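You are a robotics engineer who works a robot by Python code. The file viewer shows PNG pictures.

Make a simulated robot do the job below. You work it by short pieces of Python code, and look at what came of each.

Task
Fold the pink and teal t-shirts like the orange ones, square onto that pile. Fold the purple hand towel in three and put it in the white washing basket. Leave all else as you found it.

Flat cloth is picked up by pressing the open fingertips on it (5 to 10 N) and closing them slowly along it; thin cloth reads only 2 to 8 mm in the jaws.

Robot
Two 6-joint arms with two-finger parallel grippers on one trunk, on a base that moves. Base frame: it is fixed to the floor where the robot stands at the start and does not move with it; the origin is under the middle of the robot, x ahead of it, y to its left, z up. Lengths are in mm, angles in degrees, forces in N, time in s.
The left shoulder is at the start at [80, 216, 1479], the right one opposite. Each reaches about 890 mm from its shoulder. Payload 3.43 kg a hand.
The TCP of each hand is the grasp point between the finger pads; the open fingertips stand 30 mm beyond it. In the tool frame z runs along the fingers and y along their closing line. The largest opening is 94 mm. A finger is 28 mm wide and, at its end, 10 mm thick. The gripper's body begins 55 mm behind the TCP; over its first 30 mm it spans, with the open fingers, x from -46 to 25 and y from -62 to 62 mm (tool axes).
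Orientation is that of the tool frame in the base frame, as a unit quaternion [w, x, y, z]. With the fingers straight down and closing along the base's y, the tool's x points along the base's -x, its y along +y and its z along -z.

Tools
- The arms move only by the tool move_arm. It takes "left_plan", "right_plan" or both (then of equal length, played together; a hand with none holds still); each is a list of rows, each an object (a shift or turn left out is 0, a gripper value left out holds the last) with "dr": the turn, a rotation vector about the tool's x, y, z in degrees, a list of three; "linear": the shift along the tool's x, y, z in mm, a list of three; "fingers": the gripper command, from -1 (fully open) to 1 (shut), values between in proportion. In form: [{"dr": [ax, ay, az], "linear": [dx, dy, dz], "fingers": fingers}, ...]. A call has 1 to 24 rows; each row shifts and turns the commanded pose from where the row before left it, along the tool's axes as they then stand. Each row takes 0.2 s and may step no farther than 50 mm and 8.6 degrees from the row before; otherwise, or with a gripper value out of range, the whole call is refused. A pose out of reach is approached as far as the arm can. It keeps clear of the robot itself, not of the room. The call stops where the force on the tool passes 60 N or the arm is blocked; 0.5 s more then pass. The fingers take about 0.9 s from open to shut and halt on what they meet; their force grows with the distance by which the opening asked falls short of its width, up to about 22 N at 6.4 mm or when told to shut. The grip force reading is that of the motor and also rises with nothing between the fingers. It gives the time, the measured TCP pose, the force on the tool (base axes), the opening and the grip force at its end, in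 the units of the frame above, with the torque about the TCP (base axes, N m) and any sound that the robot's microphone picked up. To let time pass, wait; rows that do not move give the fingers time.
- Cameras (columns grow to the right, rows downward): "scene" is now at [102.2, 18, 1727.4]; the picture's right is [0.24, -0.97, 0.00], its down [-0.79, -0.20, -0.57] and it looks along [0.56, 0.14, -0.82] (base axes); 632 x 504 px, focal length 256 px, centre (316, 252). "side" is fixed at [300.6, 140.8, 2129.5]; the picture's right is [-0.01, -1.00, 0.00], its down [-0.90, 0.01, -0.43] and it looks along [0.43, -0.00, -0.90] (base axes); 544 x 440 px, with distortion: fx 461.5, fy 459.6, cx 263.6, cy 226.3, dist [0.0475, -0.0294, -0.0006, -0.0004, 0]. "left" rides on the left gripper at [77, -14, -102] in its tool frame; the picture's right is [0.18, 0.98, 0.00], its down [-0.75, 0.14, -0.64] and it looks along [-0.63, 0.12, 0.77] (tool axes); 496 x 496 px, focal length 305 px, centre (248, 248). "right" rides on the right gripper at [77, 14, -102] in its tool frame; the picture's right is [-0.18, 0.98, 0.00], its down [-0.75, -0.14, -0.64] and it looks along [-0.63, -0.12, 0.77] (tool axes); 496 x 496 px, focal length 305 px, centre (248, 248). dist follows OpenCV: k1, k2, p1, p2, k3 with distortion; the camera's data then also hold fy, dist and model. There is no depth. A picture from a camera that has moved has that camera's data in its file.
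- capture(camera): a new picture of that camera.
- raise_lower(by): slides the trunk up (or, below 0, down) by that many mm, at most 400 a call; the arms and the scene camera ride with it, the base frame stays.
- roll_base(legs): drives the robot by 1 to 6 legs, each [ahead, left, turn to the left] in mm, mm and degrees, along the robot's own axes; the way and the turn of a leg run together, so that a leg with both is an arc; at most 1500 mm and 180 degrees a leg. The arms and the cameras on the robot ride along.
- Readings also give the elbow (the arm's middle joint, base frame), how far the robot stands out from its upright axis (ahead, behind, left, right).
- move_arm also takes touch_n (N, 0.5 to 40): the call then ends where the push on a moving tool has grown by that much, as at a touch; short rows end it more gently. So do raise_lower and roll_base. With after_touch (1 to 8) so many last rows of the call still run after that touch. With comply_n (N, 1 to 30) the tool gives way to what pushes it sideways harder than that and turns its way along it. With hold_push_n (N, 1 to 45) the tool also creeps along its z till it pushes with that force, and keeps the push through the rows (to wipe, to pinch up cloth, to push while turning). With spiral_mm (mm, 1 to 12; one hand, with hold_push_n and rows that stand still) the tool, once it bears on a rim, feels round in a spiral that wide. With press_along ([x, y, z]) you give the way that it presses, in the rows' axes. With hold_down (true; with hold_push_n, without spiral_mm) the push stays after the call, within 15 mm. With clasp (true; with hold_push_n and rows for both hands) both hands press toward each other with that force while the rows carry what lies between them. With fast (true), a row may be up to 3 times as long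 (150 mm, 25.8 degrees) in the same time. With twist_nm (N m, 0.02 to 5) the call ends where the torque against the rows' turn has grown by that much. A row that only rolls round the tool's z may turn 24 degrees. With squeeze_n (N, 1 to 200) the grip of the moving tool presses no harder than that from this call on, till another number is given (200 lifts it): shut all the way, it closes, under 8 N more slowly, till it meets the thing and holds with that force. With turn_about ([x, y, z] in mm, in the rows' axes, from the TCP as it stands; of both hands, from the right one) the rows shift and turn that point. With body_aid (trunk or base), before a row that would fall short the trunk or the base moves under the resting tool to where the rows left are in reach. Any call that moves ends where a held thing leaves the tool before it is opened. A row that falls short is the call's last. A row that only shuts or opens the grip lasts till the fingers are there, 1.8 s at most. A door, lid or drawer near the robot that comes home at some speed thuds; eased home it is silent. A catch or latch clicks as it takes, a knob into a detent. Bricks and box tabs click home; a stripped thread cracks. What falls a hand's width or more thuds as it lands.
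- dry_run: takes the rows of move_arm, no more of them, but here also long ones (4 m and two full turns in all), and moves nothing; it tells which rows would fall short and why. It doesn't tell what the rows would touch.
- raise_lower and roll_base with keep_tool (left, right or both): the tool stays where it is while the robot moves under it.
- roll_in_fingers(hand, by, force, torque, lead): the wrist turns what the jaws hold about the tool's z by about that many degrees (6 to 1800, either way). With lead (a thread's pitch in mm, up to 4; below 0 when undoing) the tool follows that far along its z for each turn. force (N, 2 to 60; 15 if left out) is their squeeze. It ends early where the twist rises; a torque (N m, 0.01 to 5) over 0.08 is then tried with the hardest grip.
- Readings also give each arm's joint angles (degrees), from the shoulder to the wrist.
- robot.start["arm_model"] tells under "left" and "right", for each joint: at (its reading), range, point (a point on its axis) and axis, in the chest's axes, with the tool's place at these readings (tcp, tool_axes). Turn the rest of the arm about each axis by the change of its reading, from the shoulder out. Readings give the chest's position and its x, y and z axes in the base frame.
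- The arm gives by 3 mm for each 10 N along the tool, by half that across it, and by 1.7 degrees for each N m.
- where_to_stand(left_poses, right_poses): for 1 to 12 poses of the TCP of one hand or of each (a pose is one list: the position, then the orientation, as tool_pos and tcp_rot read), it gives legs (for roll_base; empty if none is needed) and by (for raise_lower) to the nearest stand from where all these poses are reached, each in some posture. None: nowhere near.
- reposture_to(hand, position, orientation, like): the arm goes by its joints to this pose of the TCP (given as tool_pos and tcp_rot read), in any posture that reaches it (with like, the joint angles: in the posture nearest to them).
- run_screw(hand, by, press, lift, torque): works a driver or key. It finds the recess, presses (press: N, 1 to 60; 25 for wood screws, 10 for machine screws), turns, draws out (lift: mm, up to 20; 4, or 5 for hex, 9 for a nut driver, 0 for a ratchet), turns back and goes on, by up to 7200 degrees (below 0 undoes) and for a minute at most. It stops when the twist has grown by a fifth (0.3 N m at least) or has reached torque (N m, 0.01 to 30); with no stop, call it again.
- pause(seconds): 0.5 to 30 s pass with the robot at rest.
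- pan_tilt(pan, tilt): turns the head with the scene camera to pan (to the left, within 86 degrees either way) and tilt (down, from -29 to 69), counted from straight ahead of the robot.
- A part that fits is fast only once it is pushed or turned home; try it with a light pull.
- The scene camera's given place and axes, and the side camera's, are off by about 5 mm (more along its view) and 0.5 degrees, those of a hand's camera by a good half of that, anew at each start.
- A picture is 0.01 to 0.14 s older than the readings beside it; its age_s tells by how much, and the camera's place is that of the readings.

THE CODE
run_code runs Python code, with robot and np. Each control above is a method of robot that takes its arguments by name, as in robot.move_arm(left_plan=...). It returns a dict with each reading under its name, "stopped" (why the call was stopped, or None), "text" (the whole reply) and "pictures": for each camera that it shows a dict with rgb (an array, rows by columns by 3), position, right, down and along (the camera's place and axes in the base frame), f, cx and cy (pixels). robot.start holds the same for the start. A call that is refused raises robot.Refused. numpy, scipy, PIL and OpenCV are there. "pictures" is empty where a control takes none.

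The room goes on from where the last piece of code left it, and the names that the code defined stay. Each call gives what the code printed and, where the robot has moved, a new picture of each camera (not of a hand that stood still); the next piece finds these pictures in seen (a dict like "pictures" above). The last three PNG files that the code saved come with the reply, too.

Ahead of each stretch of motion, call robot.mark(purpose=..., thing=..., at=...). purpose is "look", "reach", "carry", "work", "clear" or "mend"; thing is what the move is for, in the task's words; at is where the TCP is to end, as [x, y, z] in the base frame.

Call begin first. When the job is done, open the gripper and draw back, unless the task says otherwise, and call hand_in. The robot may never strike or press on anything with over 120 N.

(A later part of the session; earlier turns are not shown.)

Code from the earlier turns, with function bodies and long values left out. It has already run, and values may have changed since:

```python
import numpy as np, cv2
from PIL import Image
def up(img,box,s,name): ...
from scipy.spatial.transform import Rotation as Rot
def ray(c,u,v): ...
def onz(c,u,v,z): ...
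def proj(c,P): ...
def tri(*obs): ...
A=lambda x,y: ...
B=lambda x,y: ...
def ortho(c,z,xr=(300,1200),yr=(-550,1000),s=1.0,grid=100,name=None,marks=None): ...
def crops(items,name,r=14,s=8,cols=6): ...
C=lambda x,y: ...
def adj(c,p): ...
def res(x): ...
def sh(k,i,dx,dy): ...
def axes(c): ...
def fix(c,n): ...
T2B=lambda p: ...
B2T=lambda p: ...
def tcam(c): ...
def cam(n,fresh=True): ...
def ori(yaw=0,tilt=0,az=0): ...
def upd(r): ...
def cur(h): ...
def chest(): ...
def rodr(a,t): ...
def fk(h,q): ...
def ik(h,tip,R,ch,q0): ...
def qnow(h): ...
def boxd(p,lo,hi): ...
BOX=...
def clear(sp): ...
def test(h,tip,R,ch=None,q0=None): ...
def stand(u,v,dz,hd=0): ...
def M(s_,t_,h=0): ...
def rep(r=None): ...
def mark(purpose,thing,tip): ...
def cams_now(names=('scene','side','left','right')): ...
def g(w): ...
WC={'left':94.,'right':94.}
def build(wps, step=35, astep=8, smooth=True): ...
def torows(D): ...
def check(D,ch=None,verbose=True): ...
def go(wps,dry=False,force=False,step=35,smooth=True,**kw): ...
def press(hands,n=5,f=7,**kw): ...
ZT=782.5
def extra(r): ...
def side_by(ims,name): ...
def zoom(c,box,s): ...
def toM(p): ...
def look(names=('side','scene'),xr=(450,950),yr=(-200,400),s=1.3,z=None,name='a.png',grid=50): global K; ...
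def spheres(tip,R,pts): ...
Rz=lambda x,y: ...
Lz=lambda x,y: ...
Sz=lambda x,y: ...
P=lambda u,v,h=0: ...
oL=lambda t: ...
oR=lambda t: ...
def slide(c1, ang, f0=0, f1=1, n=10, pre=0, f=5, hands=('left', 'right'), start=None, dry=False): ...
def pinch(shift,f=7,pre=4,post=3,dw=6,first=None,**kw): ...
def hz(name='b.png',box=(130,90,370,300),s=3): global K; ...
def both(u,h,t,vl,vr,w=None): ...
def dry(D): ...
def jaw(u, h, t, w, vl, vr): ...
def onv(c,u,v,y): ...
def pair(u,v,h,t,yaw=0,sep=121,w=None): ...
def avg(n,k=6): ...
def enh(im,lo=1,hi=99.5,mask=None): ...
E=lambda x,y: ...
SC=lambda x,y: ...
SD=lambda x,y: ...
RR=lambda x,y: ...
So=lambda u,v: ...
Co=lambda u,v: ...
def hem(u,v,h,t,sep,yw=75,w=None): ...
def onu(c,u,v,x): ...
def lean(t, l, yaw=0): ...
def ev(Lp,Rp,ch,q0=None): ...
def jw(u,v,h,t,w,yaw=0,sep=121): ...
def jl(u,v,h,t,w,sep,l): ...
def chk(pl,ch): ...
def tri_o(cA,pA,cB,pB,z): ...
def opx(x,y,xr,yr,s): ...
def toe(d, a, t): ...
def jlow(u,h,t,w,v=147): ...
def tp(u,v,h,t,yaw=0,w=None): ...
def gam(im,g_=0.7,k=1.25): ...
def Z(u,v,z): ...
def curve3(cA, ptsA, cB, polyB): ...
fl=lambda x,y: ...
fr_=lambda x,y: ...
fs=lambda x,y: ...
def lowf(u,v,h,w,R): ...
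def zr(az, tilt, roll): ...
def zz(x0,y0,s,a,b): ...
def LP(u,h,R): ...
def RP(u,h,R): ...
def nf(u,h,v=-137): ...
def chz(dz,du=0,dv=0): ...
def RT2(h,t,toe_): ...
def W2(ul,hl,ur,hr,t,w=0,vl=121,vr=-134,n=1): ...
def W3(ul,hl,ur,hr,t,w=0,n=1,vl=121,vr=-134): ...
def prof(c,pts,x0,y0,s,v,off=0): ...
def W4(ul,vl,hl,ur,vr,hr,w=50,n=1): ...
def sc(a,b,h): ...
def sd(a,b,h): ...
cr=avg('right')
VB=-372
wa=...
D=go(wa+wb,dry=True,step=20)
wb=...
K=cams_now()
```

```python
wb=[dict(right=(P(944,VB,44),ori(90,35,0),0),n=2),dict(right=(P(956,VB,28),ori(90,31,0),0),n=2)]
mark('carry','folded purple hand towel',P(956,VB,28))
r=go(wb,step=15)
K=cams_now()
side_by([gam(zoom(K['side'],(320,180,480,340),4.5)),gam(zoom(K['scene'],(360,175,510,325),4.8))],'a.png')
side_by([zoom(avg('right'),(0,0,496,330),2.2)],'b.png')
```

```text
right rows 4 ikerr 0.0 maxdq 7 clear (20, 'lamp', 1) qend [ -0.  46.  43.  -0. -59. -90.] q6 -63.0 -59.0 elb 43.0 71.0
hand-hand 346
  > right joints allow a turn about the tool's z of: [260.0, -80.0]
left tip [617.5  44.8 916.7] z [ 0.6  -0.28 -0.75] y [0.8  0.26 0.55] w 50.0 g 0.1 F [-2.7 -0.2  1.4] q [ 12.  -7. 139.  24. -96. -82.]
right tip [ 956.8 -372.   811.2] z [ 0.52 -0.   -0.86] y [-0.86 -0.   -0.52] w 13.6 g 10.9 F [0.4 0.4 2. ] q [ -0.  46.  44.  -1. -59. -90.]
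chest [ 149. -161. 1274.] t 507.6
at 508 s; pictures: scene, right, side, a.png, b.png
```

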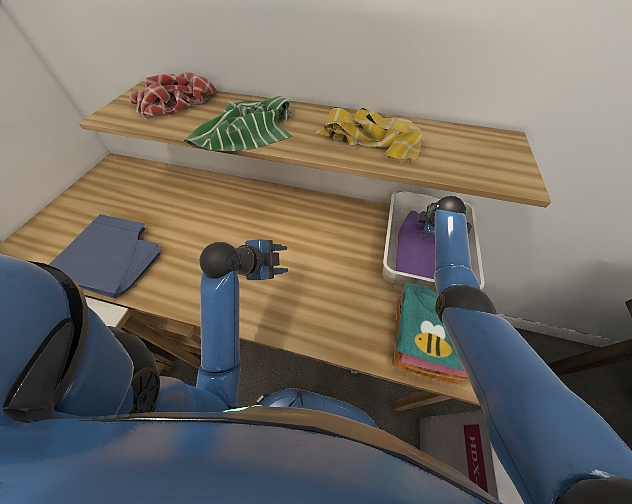

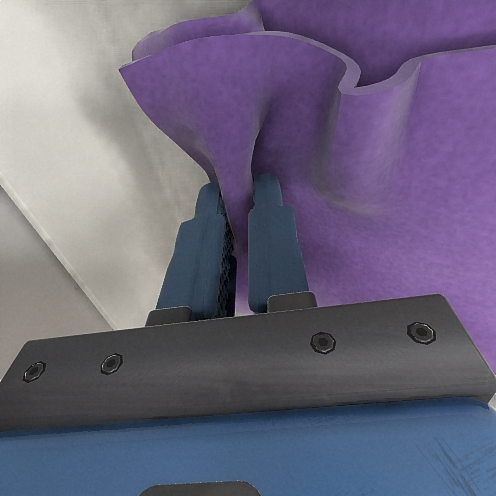

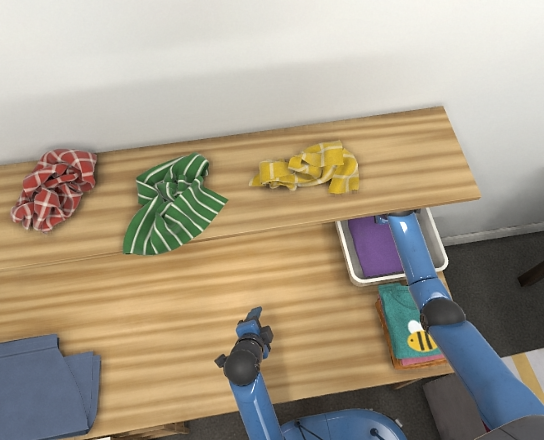

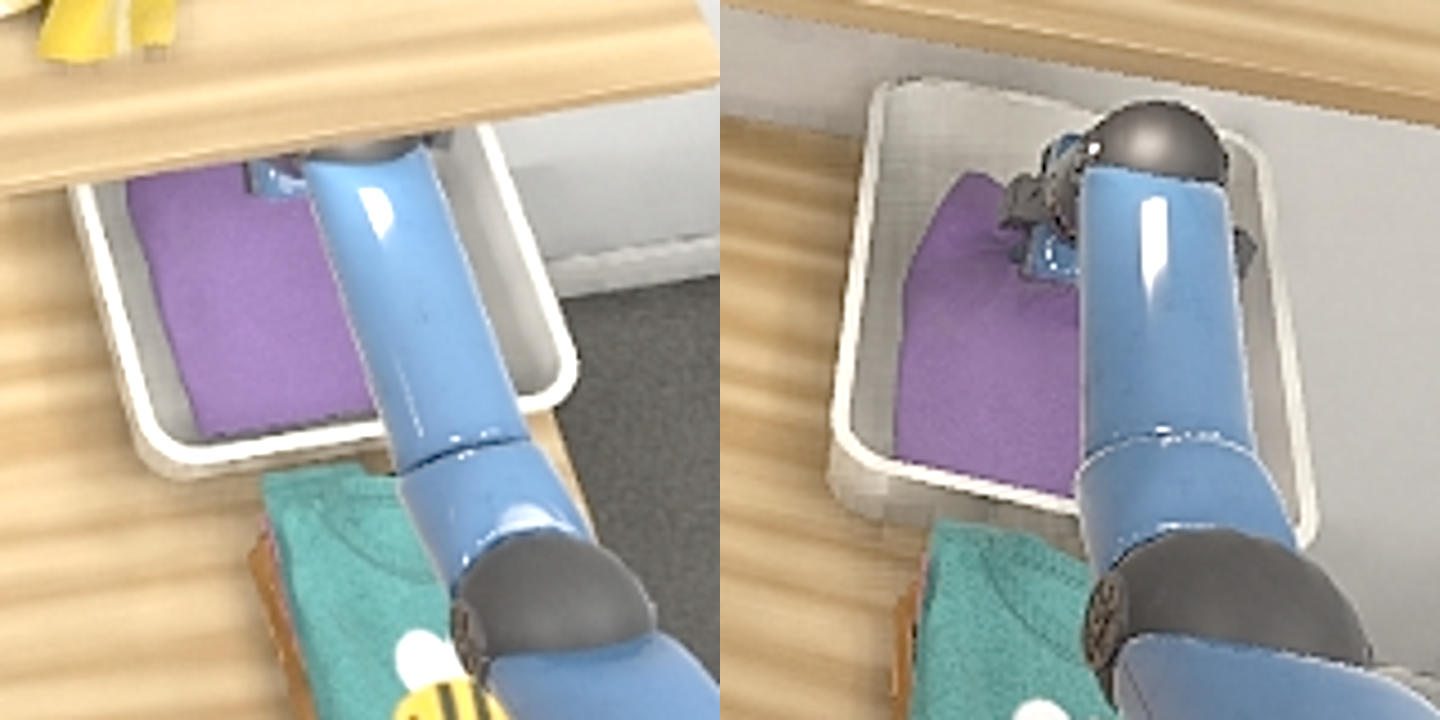

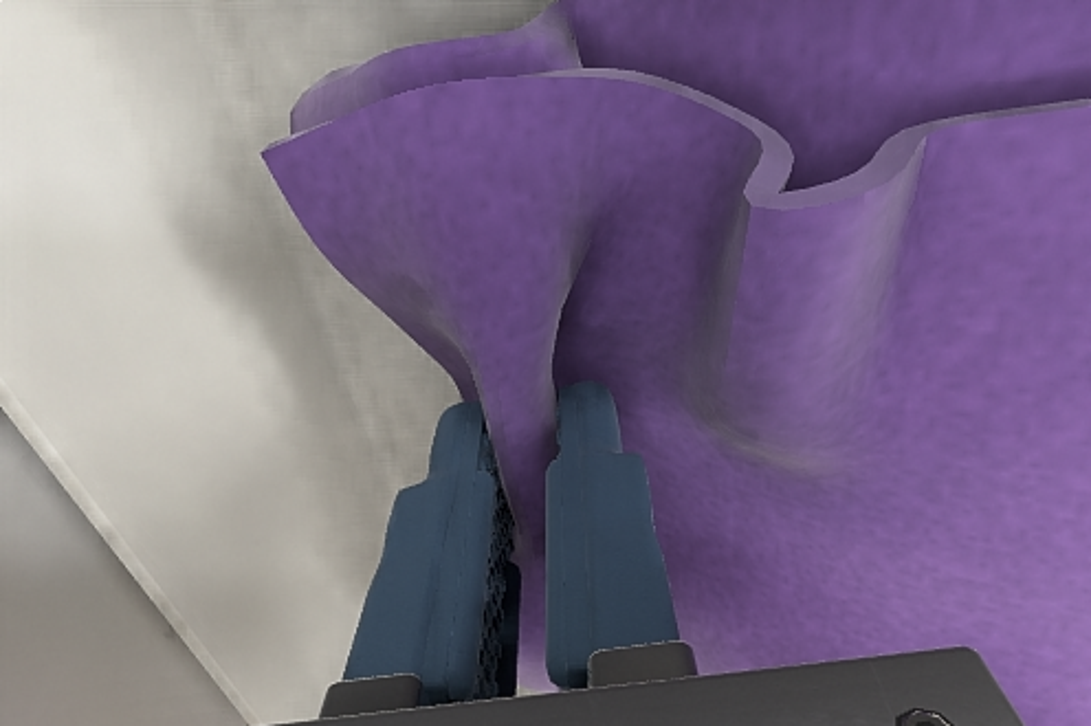

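```python
p,R=cur('right')
print('foot',(onz(K['side'],*zz(320,180,4.5,205,436),ZT+15)-[0,0,ZT]).round(),(onz(K['side'],*zz(320,180,4.5,370,410),ZT+15)-[0,0,ZT]).round())
e=p+R.apply([0,6.8,0])
mark('clear','folded purple hand towel',e-R.apply([0,22,0]))
WC['right']=10.
r=go([dict(right=(e-R.apply([0,22,0]),R,44),n=5),dict(right=(None,None,44),n=1)],smooth=False)
K=cams_now()
side_by([gam(zoom(K['side'],(320,180,480,340),4.5)),gam(zoom(K['scene'],(360,175,510,325),4.8))],'a.png')
side_by([zoom(avg('right'),(0,0,496,330),2.2)],'b.png')
```

```text
foot [ 724. -295.   15.] [ 724. -410.   15.]
right rows 6 ikerr 0.0 maxdq 1 clear (11, 'lamp', 5) qend [ -0.  50.  37.  -1. -56. -89.] q6 -59.0 -56.0 elb 37.0 43.0
hand-hand 351
  > right joints allow a turn about the tool's z of: [260.0, -80.0]
left tip [617.4  44.7 916.8] z [ 0.6  -0.28 -0.75] y [0.8  0.26 0.55] w 50.0 g 0.0 F [-2.6 -0.2  1.3] q [ 12.  -7. 139.  24. -96. -82.]
right tip [ 969.3 -371.9  819. ] z [ 0.51  0.   -0.86] y [-0.86 -0.   -0.51] w 44.4 g 0.0 F [-1.1 -1.2  0.3] q [  0.  50.  37.  -0. -57. -90.]
chest [ 149. -161. 1274.] t 509.1
at 509 s; pictures: scene, right, side, a.png, b.png
```

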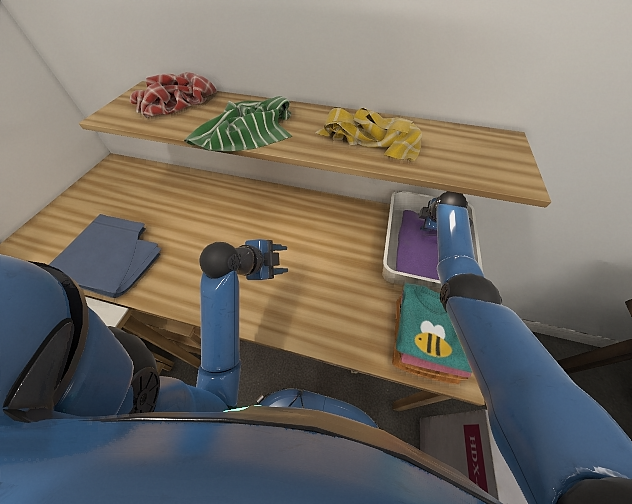

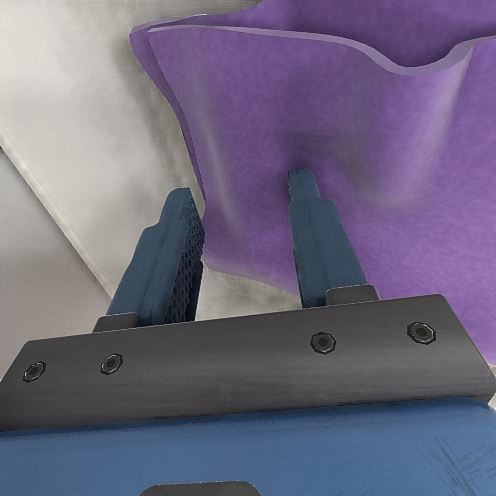

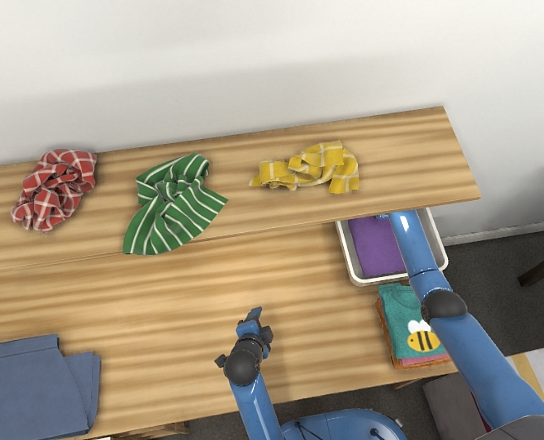

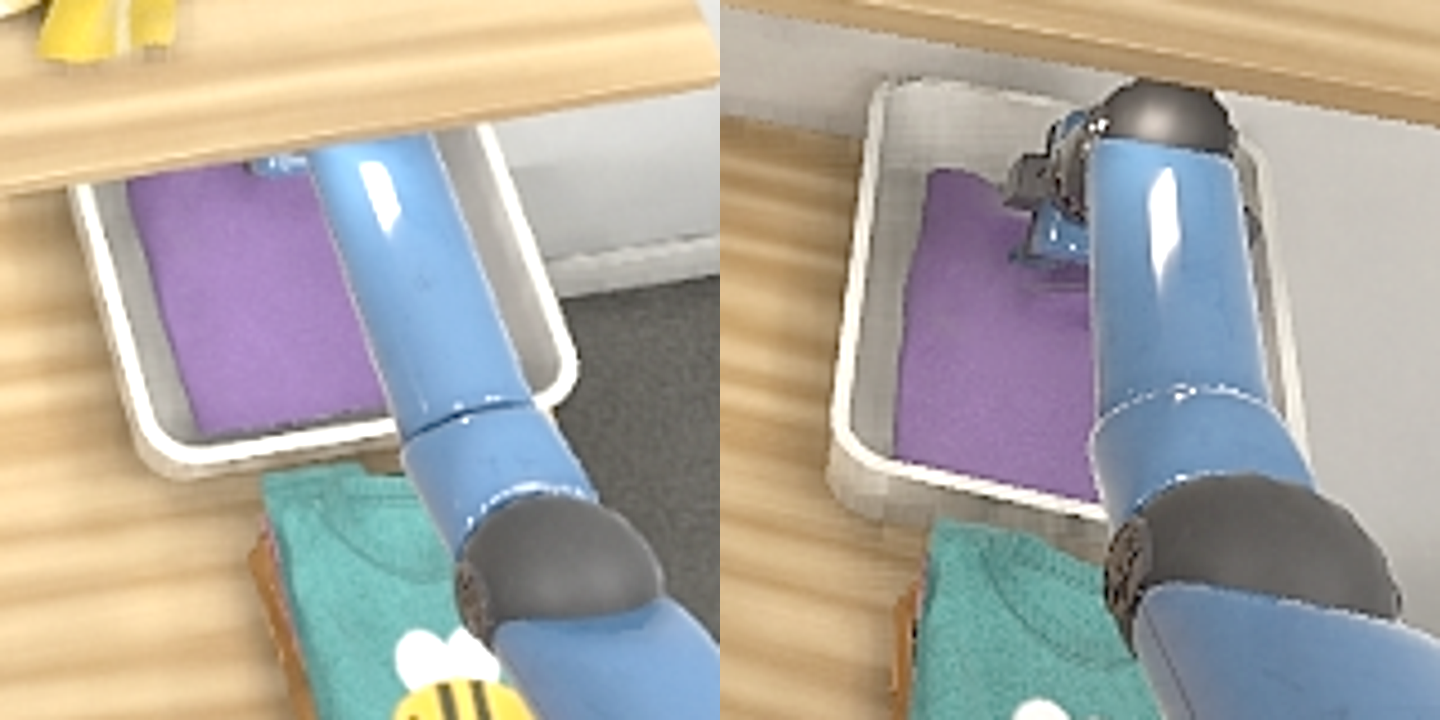

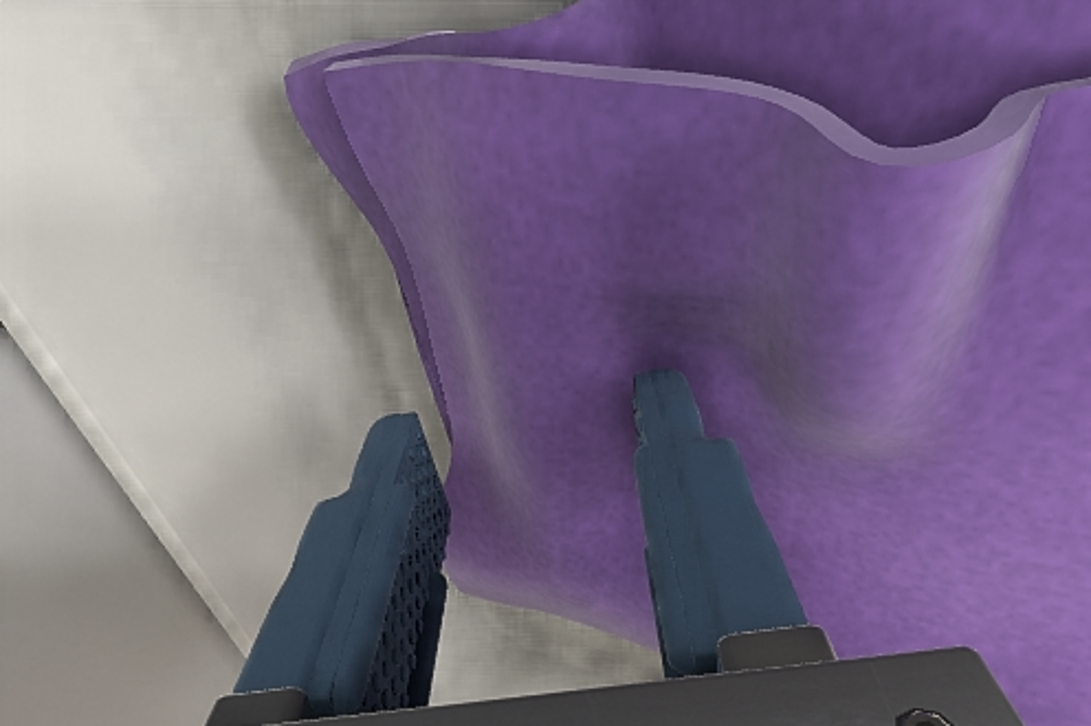

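```python
cr=avg('right');cc=avg('scene',8);cs=avg('side',8);print((cr['position']-np.array([0,0,ZT])).round())
side_by([gam(ortho(c,ZT+18,xr=(680,1060),yr=(-530,-220),s=1.7,grid=20)) for c in(cr,cc,cs)],'a.png')
```

```text
[ 889. -449.  141.]
at 509 s; pictures: a.png
```

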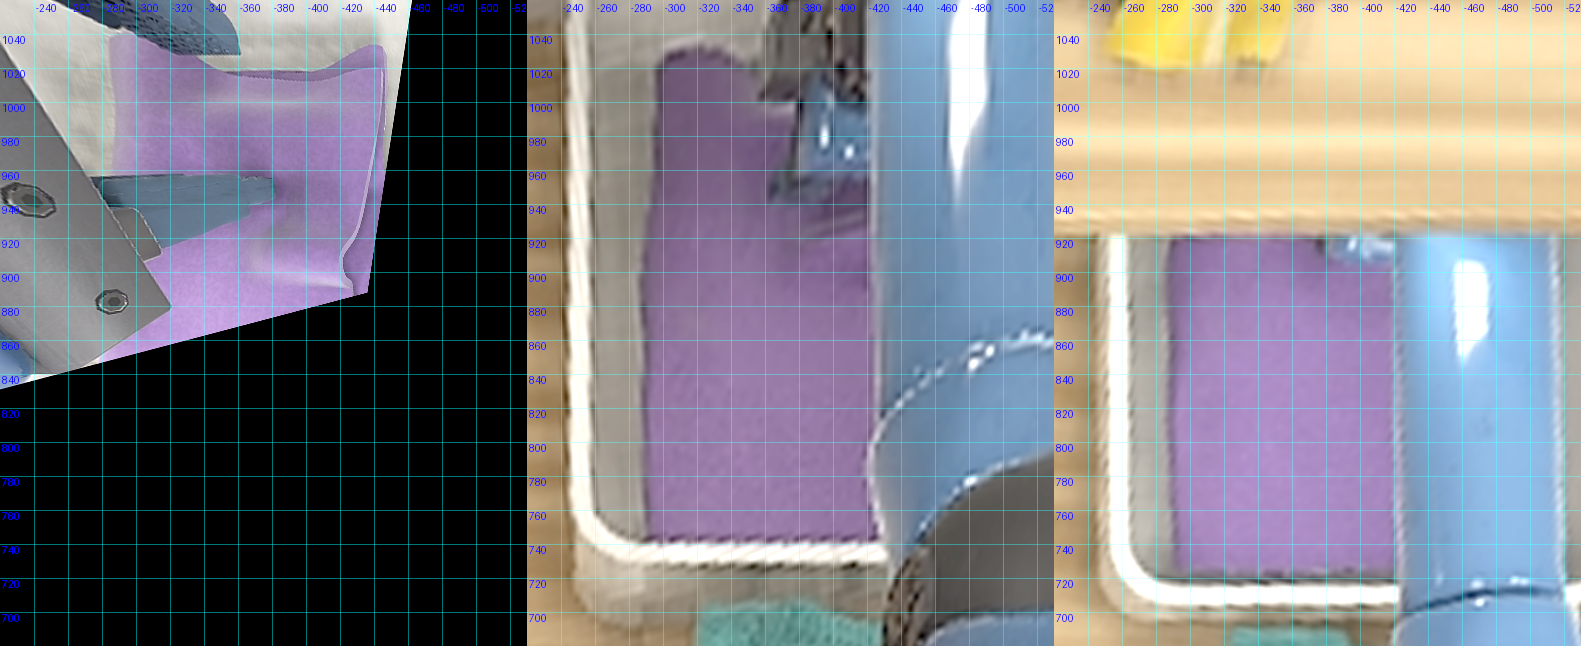

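```python
def RS(t,ro=6): return Rot.from_euler('x',-ro,degrees=True)*ori(90,t,0)
print(RS(37).apply([0,0,1]).round(2))
ws=[dict(right=(P(945,-385,52),RS(38,2),30)),dict(right=(P(885,-408,54),RS(42),10)),dict(right=(P(868,-411,40),RS(41),5),n=2),dict(right=(P(878,-411,31.5),RS(40),5),n=2),
    dict(right=(P(935,-413,31),RS(38),5),step=14),dict(right=(P(982,-416,31),RS(39),5),step=14),dict(right=(P(978,-408,52),RS(43,4),5),n=2)]
D=go(ws,dry=True,step=22);dry(D)
```

```text
[ 0.6  -0.08 -0.79]
right rows 20 ikerr 0.0 maxdq 14 clear (11, 'lamp', 0) qend [  2.  42.  51.  -2. -49. -93.] q6 -64.0 -47.0 elb 37.0 84.0
hand-hand 351
every row is in reach
at 509 s; pictures: scene, side
```

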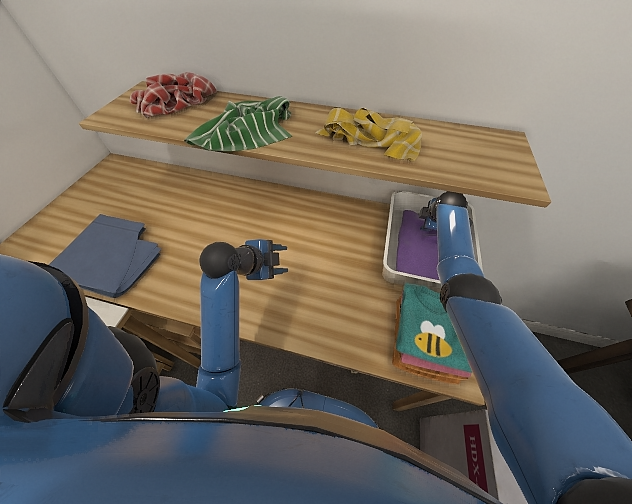

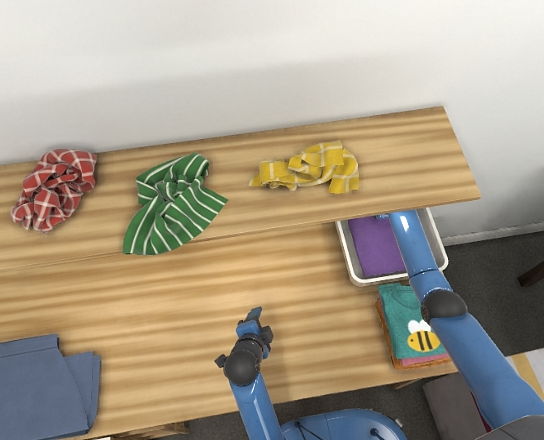

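```python
mark('work','folded purple hand towel',P(935,-413,34))
ws=[dict(right=(P(945,-385,55),RS(38,2),30)),dict(right=(P(888,-408,58),RS(42),16)),dict(right=(P(870,-411,43),RS(41),14),n=2),dict(right=(P(880,-411,34.5),RS(40),14),n=2),
    dict(right=(P(935,-413,34),RS(38),14),step=14)]
r=go(ws,step=22)
cr=avg('right')
side_by([zoom(cr,(0,0,496,330),2.2)],'b.png')
```

```text
right rows 13 ikerr 0.0 maxdq 14 clear (11, 'lamp', 0) qend [  2.  36.  61.  -4. -58. -93.] q6 -65.0 -56.0 elb 37.0 84.0
hand-hand 351
  > right joints allow a turn about the tool's z of: [260.0, -80.0]
left tip [617.7  44.7 916.6] z [ 0.6  -0.28 -0.75] y [0.8  0.26 0.55] w 50.0 g 0.0 F [-2.8  0.1  1.4] q [ 12.  -7. 139.  24. -96. -82.]
right tip [ 935.  -412.6  816.3] z [ 0.61 -0.09 -0.78] y [-0.79 -0.07 -0.61] w 14.3 g 0.1 F [-0.   0.6  1.9] q [  2.  36.  61.  -5. -59. -93.]
chest [ 149. -161. 1274.] t 512.1
at 512 s; pictures: scene, right, side, b.png
```

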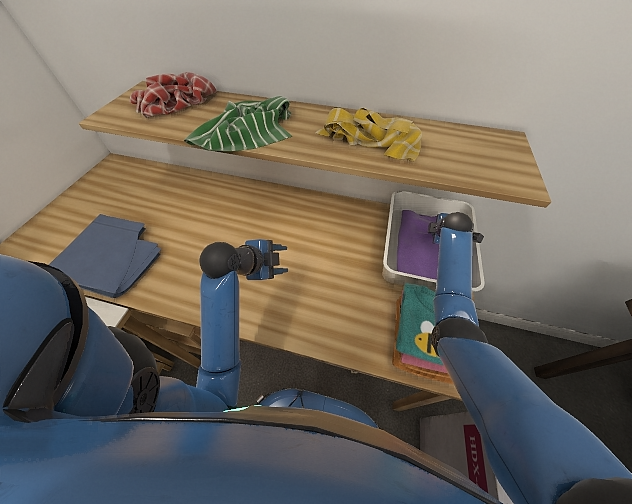

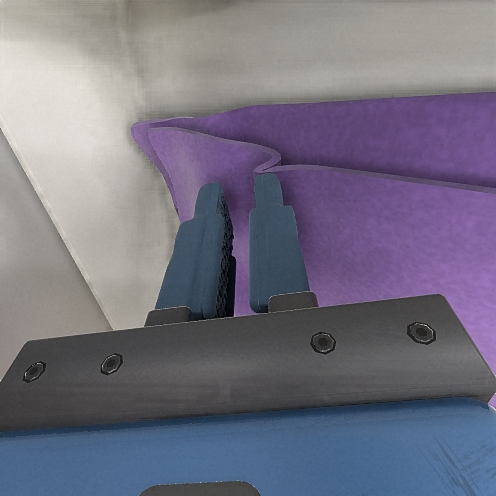

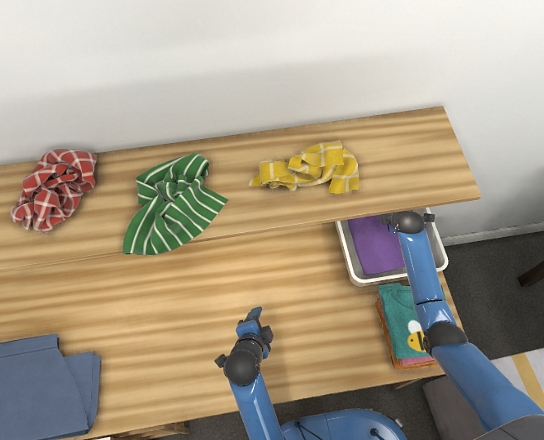

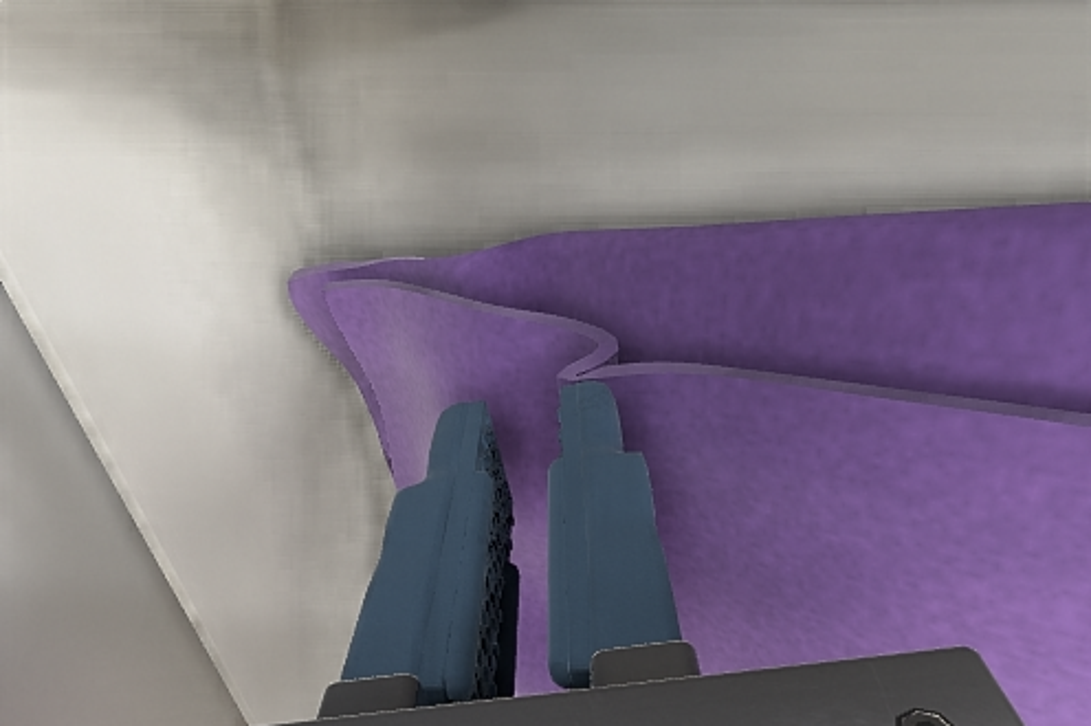

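```python
mark('clear','folded purple hand towel',P(830,-385,135))
ws=[dict(right=(P(925,-411,42),RS(39),14),n=2),dict(right=(P(900,-403,75),RS(44,4),20)),dict(right=(P(830,-385,135),RS(50,0),30))]
r=go(ws,step=22)
cr=avg('right');cc=avg('scene',8);cs=avg('side',8)
side_by([zoom(cr,(0,0,496,330),2.2)],'b.png')
side_by([gam(ortho(c,ZT+18,xr=(680,1060),yr=(-530,-220),s=1.7,grid=20)) for c in(cr,cc,cs)],'a.png')
```

```text
right rows 9 ikerr 0.0 maxdq 8 clear (27, 'pile', 7) qend [  2.  15. 107.   1. -72. -91.] q6 -72.0 -59.0 elb 61.0 107.0
hand-hand 354
  > right joints allow a turn about the tool's z of: [260.0, -80.0]
left tip [617.6  44.7 916.7] z [ 0.6  -0.28 -0.75] y [0.8  0.26 0.55] w 50.0 g 0.0 F [-2.6 -0.   0. ] q [ 12.  -7. 139.  24. -96. -82.]
right tip [ 830.1 -385.2  917. ] z [ 0.76 -0.   -0.65] y [-0.65 -0.   -0.76] w 28.3 g 0.1 F [-0.1 -0.1  0.3] q [  2.  15. 106.   1. -72. -91.]
chest [ 149. -161. 1274.] t 514.5
at 515 s; pictures: scene, right, side, b.png, a.png
```

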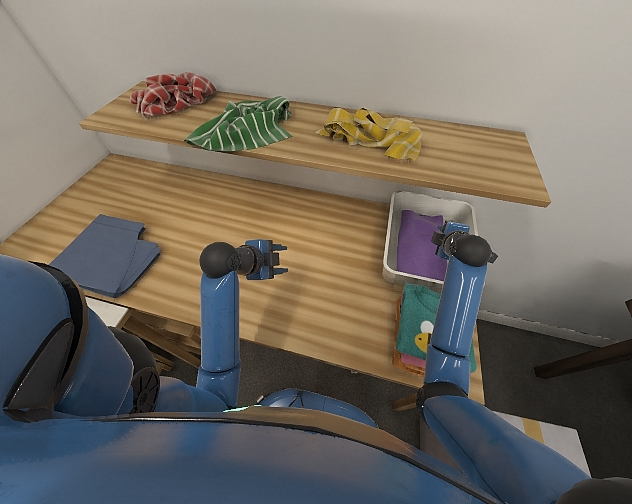

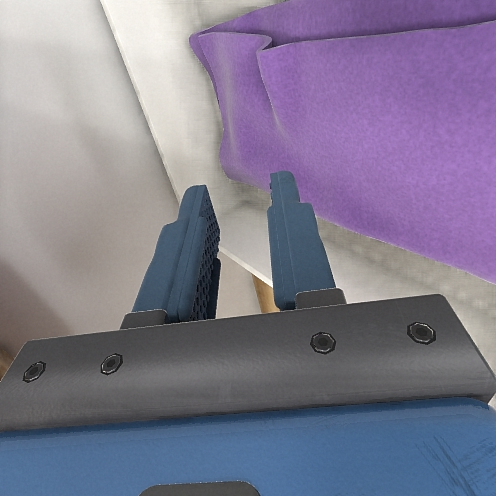

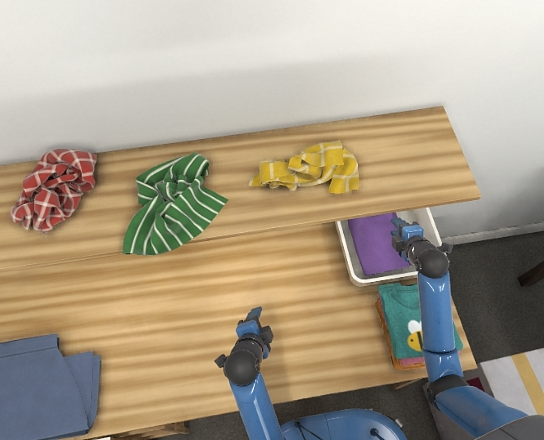

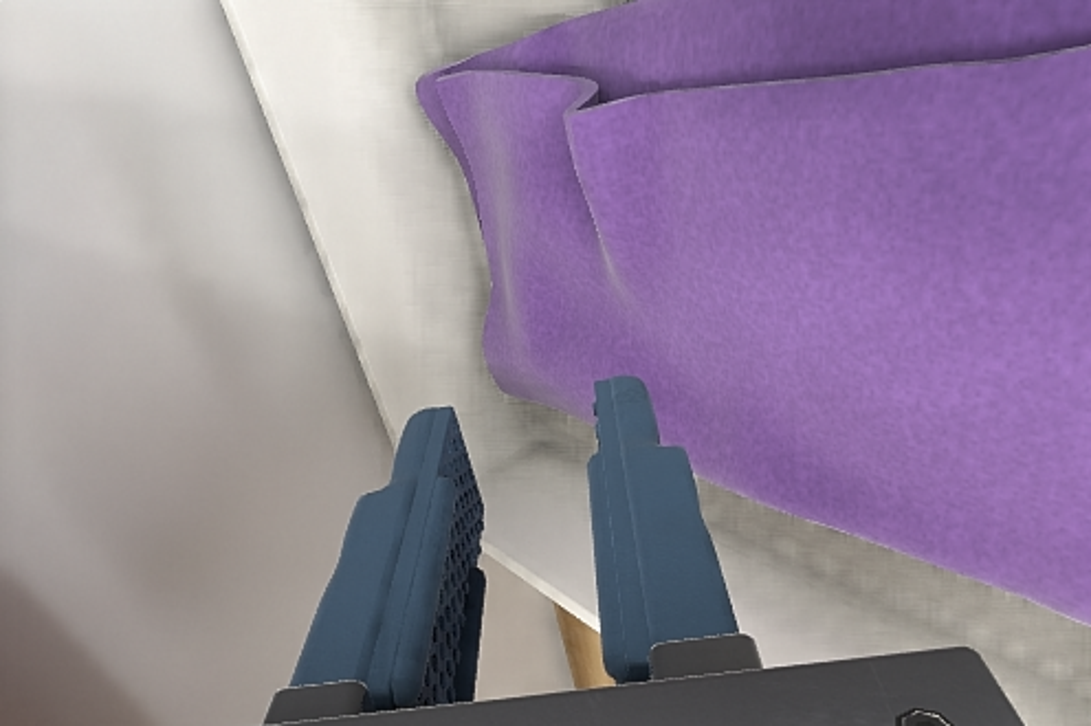

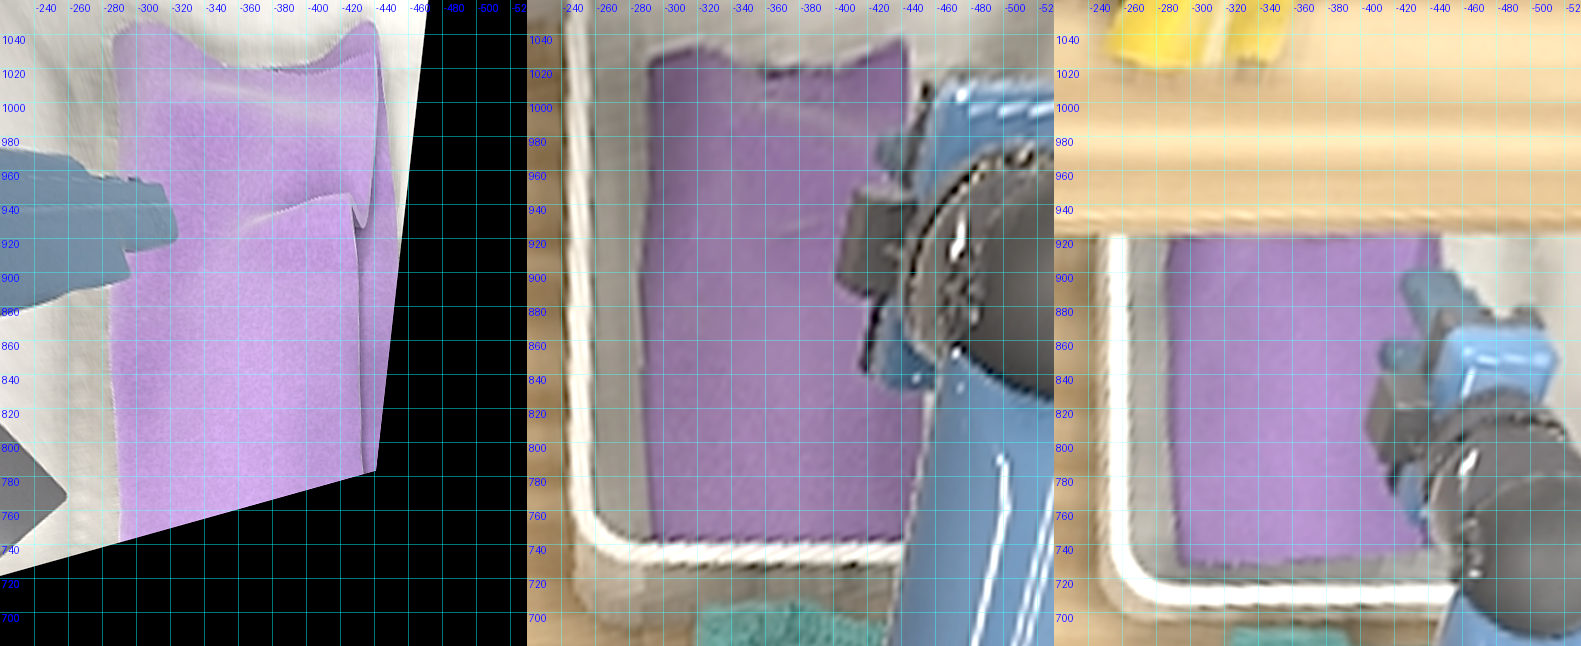

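```python
cs=avg('side',16)
im=zoom(cs,(345,225,425,290),12)
a=np.array(im).astype(float);g_=a[...,1];lo,hi=np.percentile(g_[g_<140],[1,99])
side_by([im,Image.fromarray(np.clip((g_-lo)/(hi-lo)*255,0,255).astype(np.uint8)).convert('RGB')],'a.png')
cr=avg('right',8);side_by([gam(zoom(cr,(170,0,350,200),5))],'b.png')
```

```text
at 515 s; pictures: a.png, b.png
```

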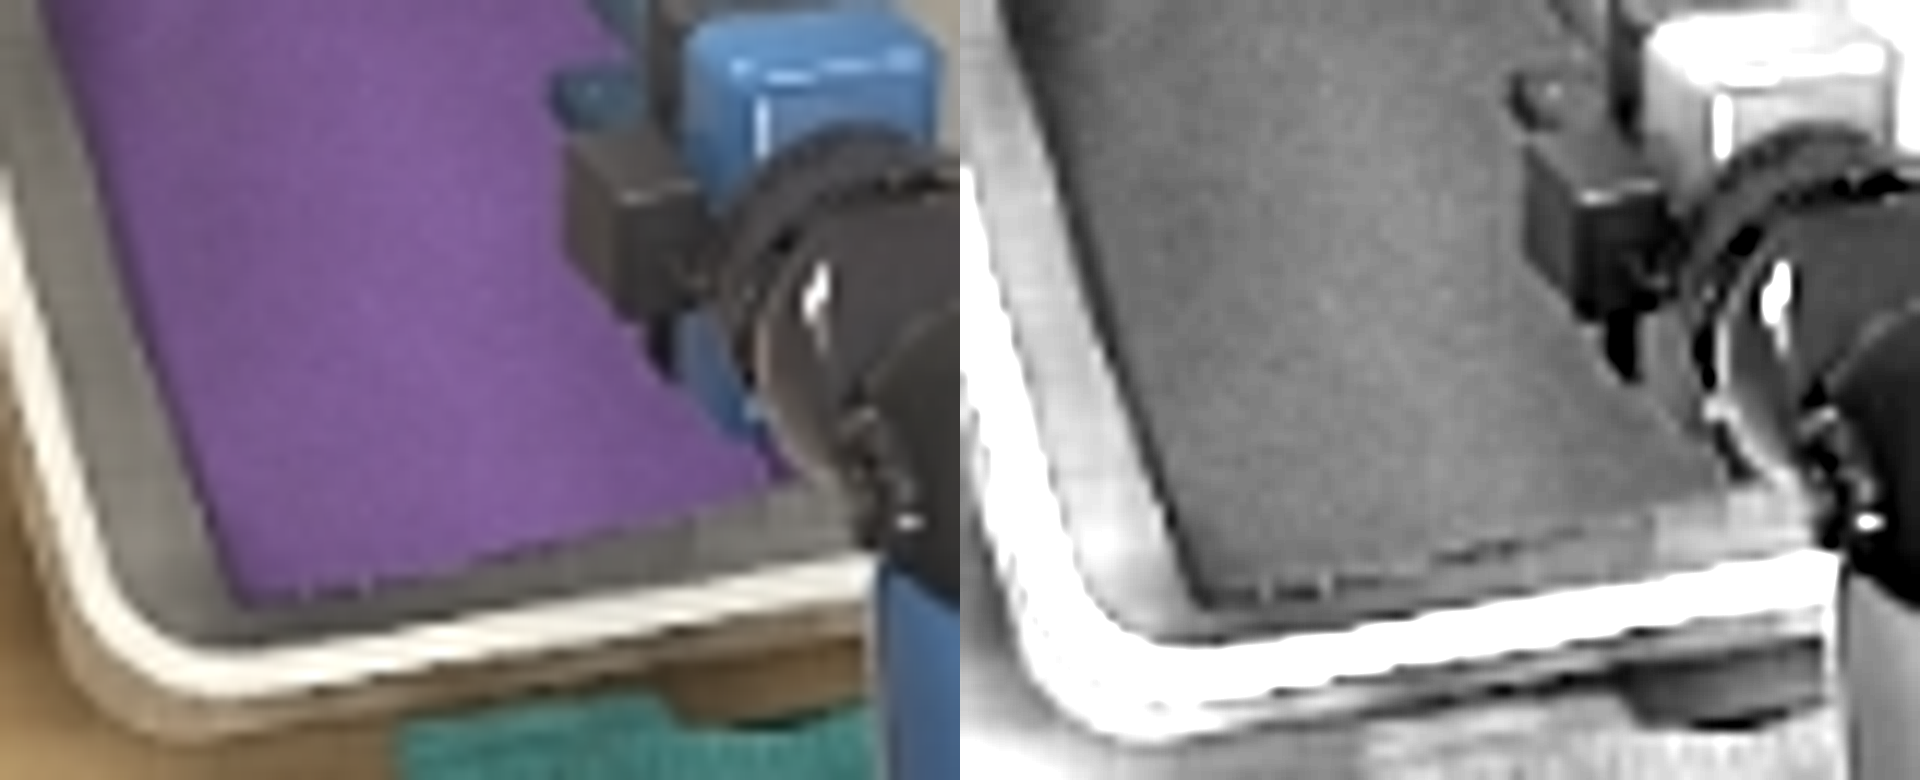

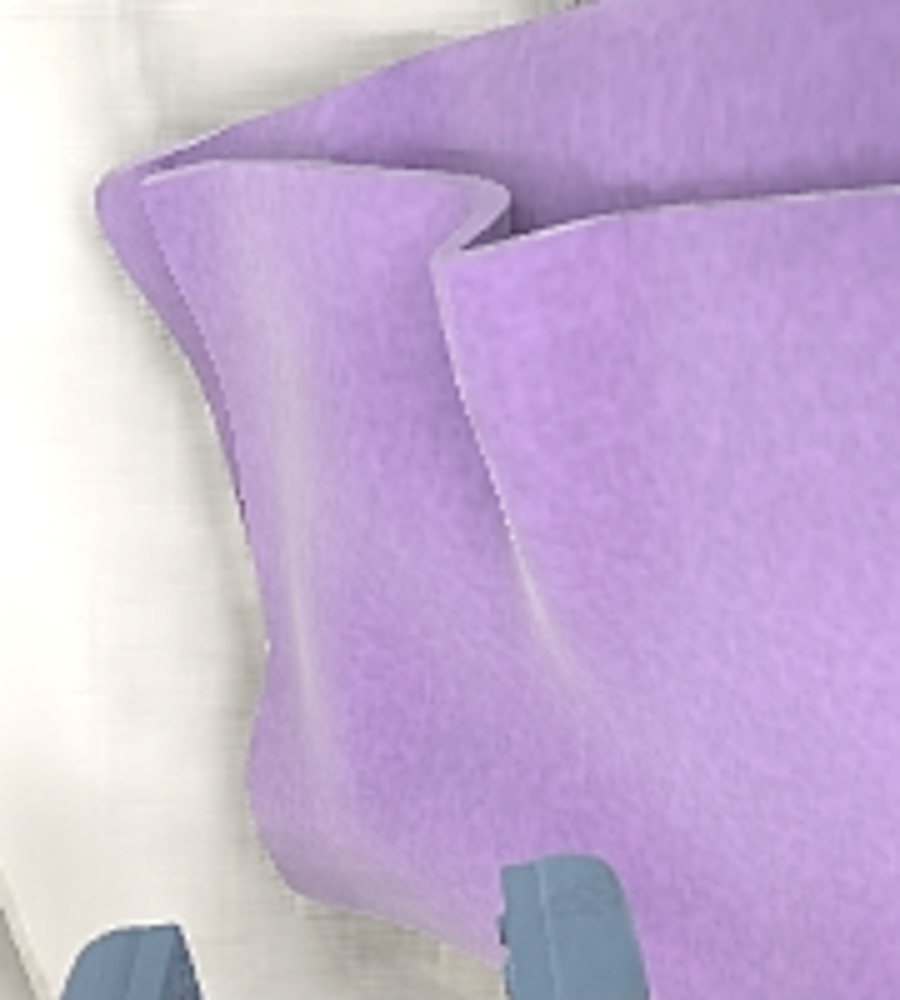

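```python
mark('work','folded purple hand towel',P(852,-390,27))
R28=ori(90,28,0)
r=go([dict(right=(P(858,-389,70),ori(90,37,0),28)),dict(right=(P(870,-390,38),ori(90,29,0),28)),dict(right=(P(870,-390,29),R28,28),n=2)],step=22)
p,R=cur('right')
d=[float(x) for x in R.inv().apply([-18/5,0,0])]
pl=[{'fingers':g(28)}]*5+[{'linear':d,'fingers':g(28)}]*5+[{'fingers':g(28)}]
r=upd(robot.move_arm(right_plan=pl,hold_push_n=5,press_along=[float(x) for x in R.inv().apply([0,0,-1])]));extra(r);rep(r)
cr=avg('right');cc=avg('scene',8);cs=avg('side',8)
side_by([zoom(cr,(0,0,496,330),2.2)],'b.png')
side_by([gam(ortho(c,ZT+18,xr=(680,1060),yr=(-530,-220),s=1.7,grid=20)) for c in(cr,cc,cs)],'a.png')
```

```text
right rows 8 ikerr 0.0 maxdq 6 clear (27, 'pile', 2) qend [  2.  30.  74.   1. -76. -91.] q6 -77.0 -72.0 elb 74.0 106.0
hand-hand 354
  > right joints allow a turn about the tool's z of: [260.0, -80.0]
left tip [617.3  44.7 916.8] z [ 0.6  -0.28 -0.75] y [0.8  0.26 0.55] w 50.0 g 0.0 F [-1.4  1.3 -0.2] q [ 12.  -7. 139.  24. -96. -82.]
right tip [ 869.9 -389.7  811.7] z [ 0.47  0.   -0.88] y [-0.88  0.   -0.47] w 28.3 g 0.1 F [-0.5 -0.   0.1] q [  2.  30.  74.   1. -76. -91.]
chest [ 149. -161. 1274.] t 516.4
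left tip [617.1  44.8 916.9] z [ 0.6  -0.28 -0.75] y [0.8  0.26 0.55] w 50.0 g 0.0 F [-1.6  1.3  0. ] q [ 12.  -7. 139.  24. -96. -82.]
right tip [ 852.1 -389.8  805.1] z [ 0.48 -0.   -0.88] y [-0.88  0.   -0.48] w 27.6 g 0.0 F [1.4 0.7 3.8] q [  2.  26.  78.   1. -76. -91.]
chest [ 148. -161. 1274.] t 518.8
at 519 s; pictures: scene, right, side, b.png, a.png
```

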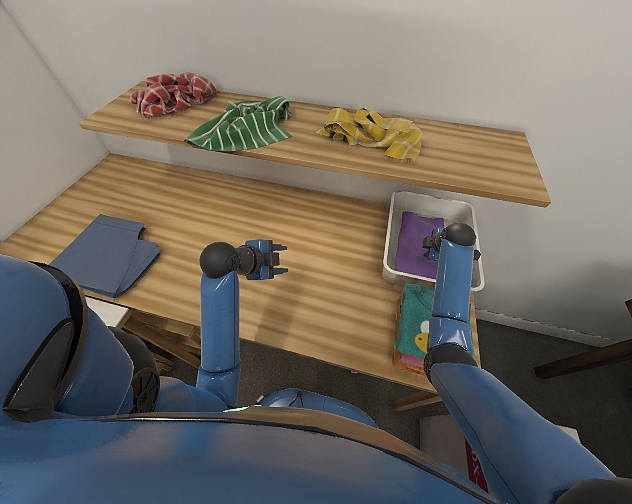

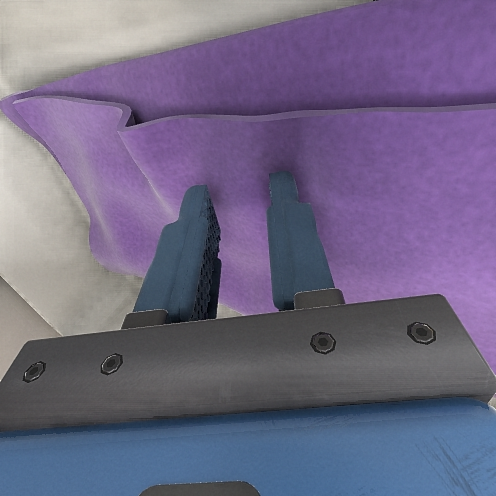

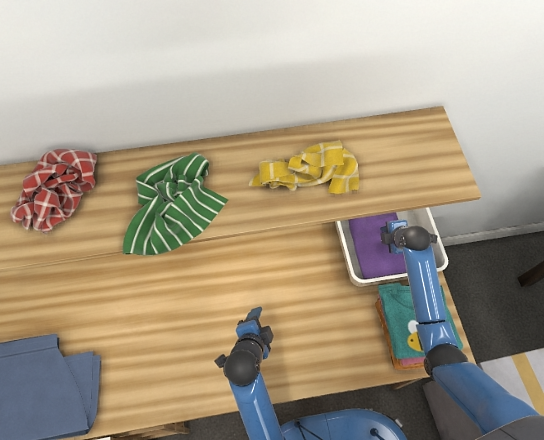

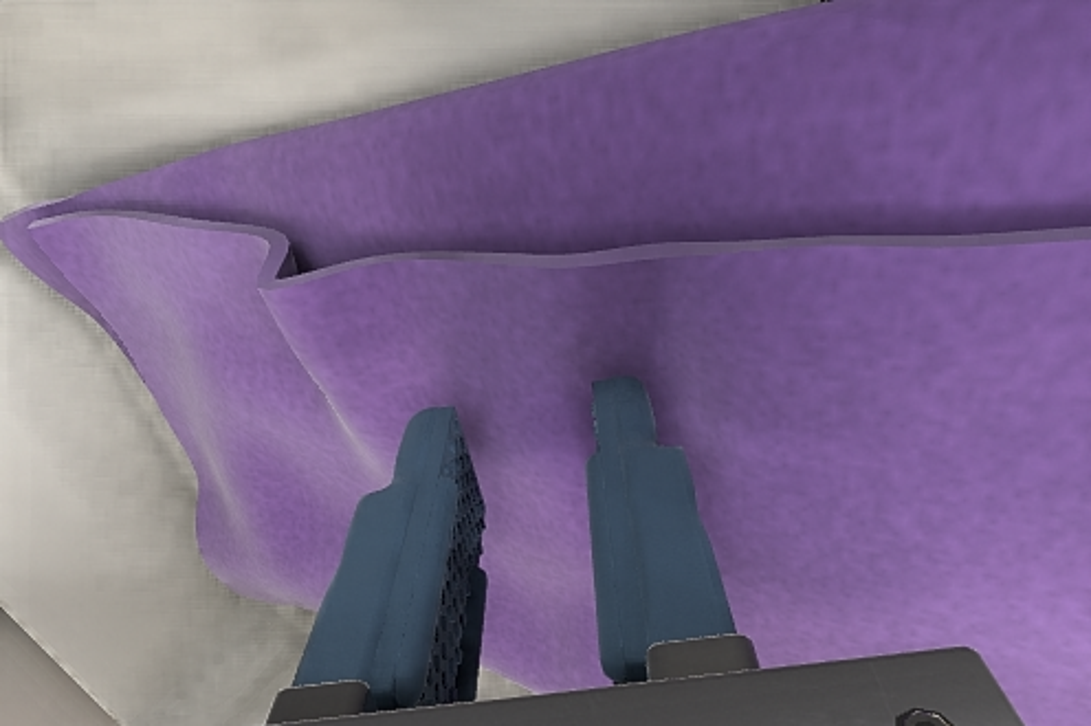

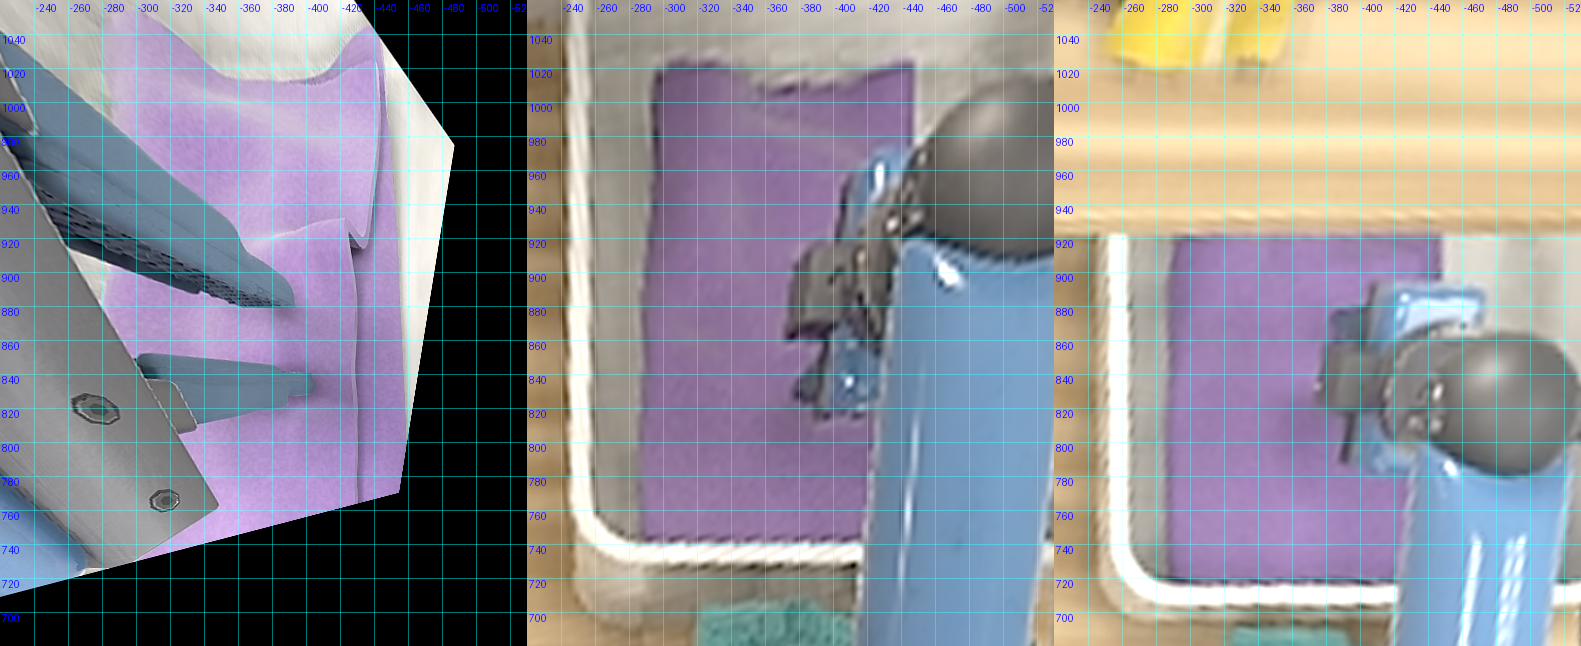

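```python
mark('work','folded purple hand towel',P(975,-392,32))
r=go([dict(right=(P(858,-390,42),ori(90,31,0),24),n=2),dict(right=(P(915,-391,56),ori(90,39,0),16)),dict(right=(P(968,-392,54),ori(90,41,0),14))],step=24)
cr=avg('right');cc=avg('scene',8)
side_by([zoom(cr,(0,0,496,330),2.2)],'b.png')
side_by([gam(ortho(c,ZT+18,xr=(860,1060),yr=(-500,-240),s=3,grid=20)) for c in(cr,cc)],'a.png');print((cr['position']-np.array([0,0,ZT])).round())
```

```text
right rows 8 ikerr 0.0 maxdq 7 clear (22, 'lamp', 6) qend [  2.  41.  54.   1. -54. -92.] q6 -77.0 -54.0 elb 54.0 81.0
hand-hand 356
  > right joints allow a turn about the tool's z of: [260.0, -80.0]
left tip [617.7  44.7 916.6] z [ 0.6  -0.28 -0.75] y [0.8  0.26 0.55] w 50.0 g 0.1 F [-1.3  0.8  0.5] q [ 12.  -7. 139.  24. -96. -82.]
right tip [ 968.3 -392.4  834.4] z [ 0.65  0.   -0.76] y [-0.76  0.   -0.65] w 15.4 g 0.1 F [-0.2  0.3  1.3] q [  2.  41.  54.   2. -54. -92.]
chest [ 149. -161. 1274.] t 520.8
[ 872. -470.  141.]
at 521 s; pictures: scene, right, side, b.png, a.png
```

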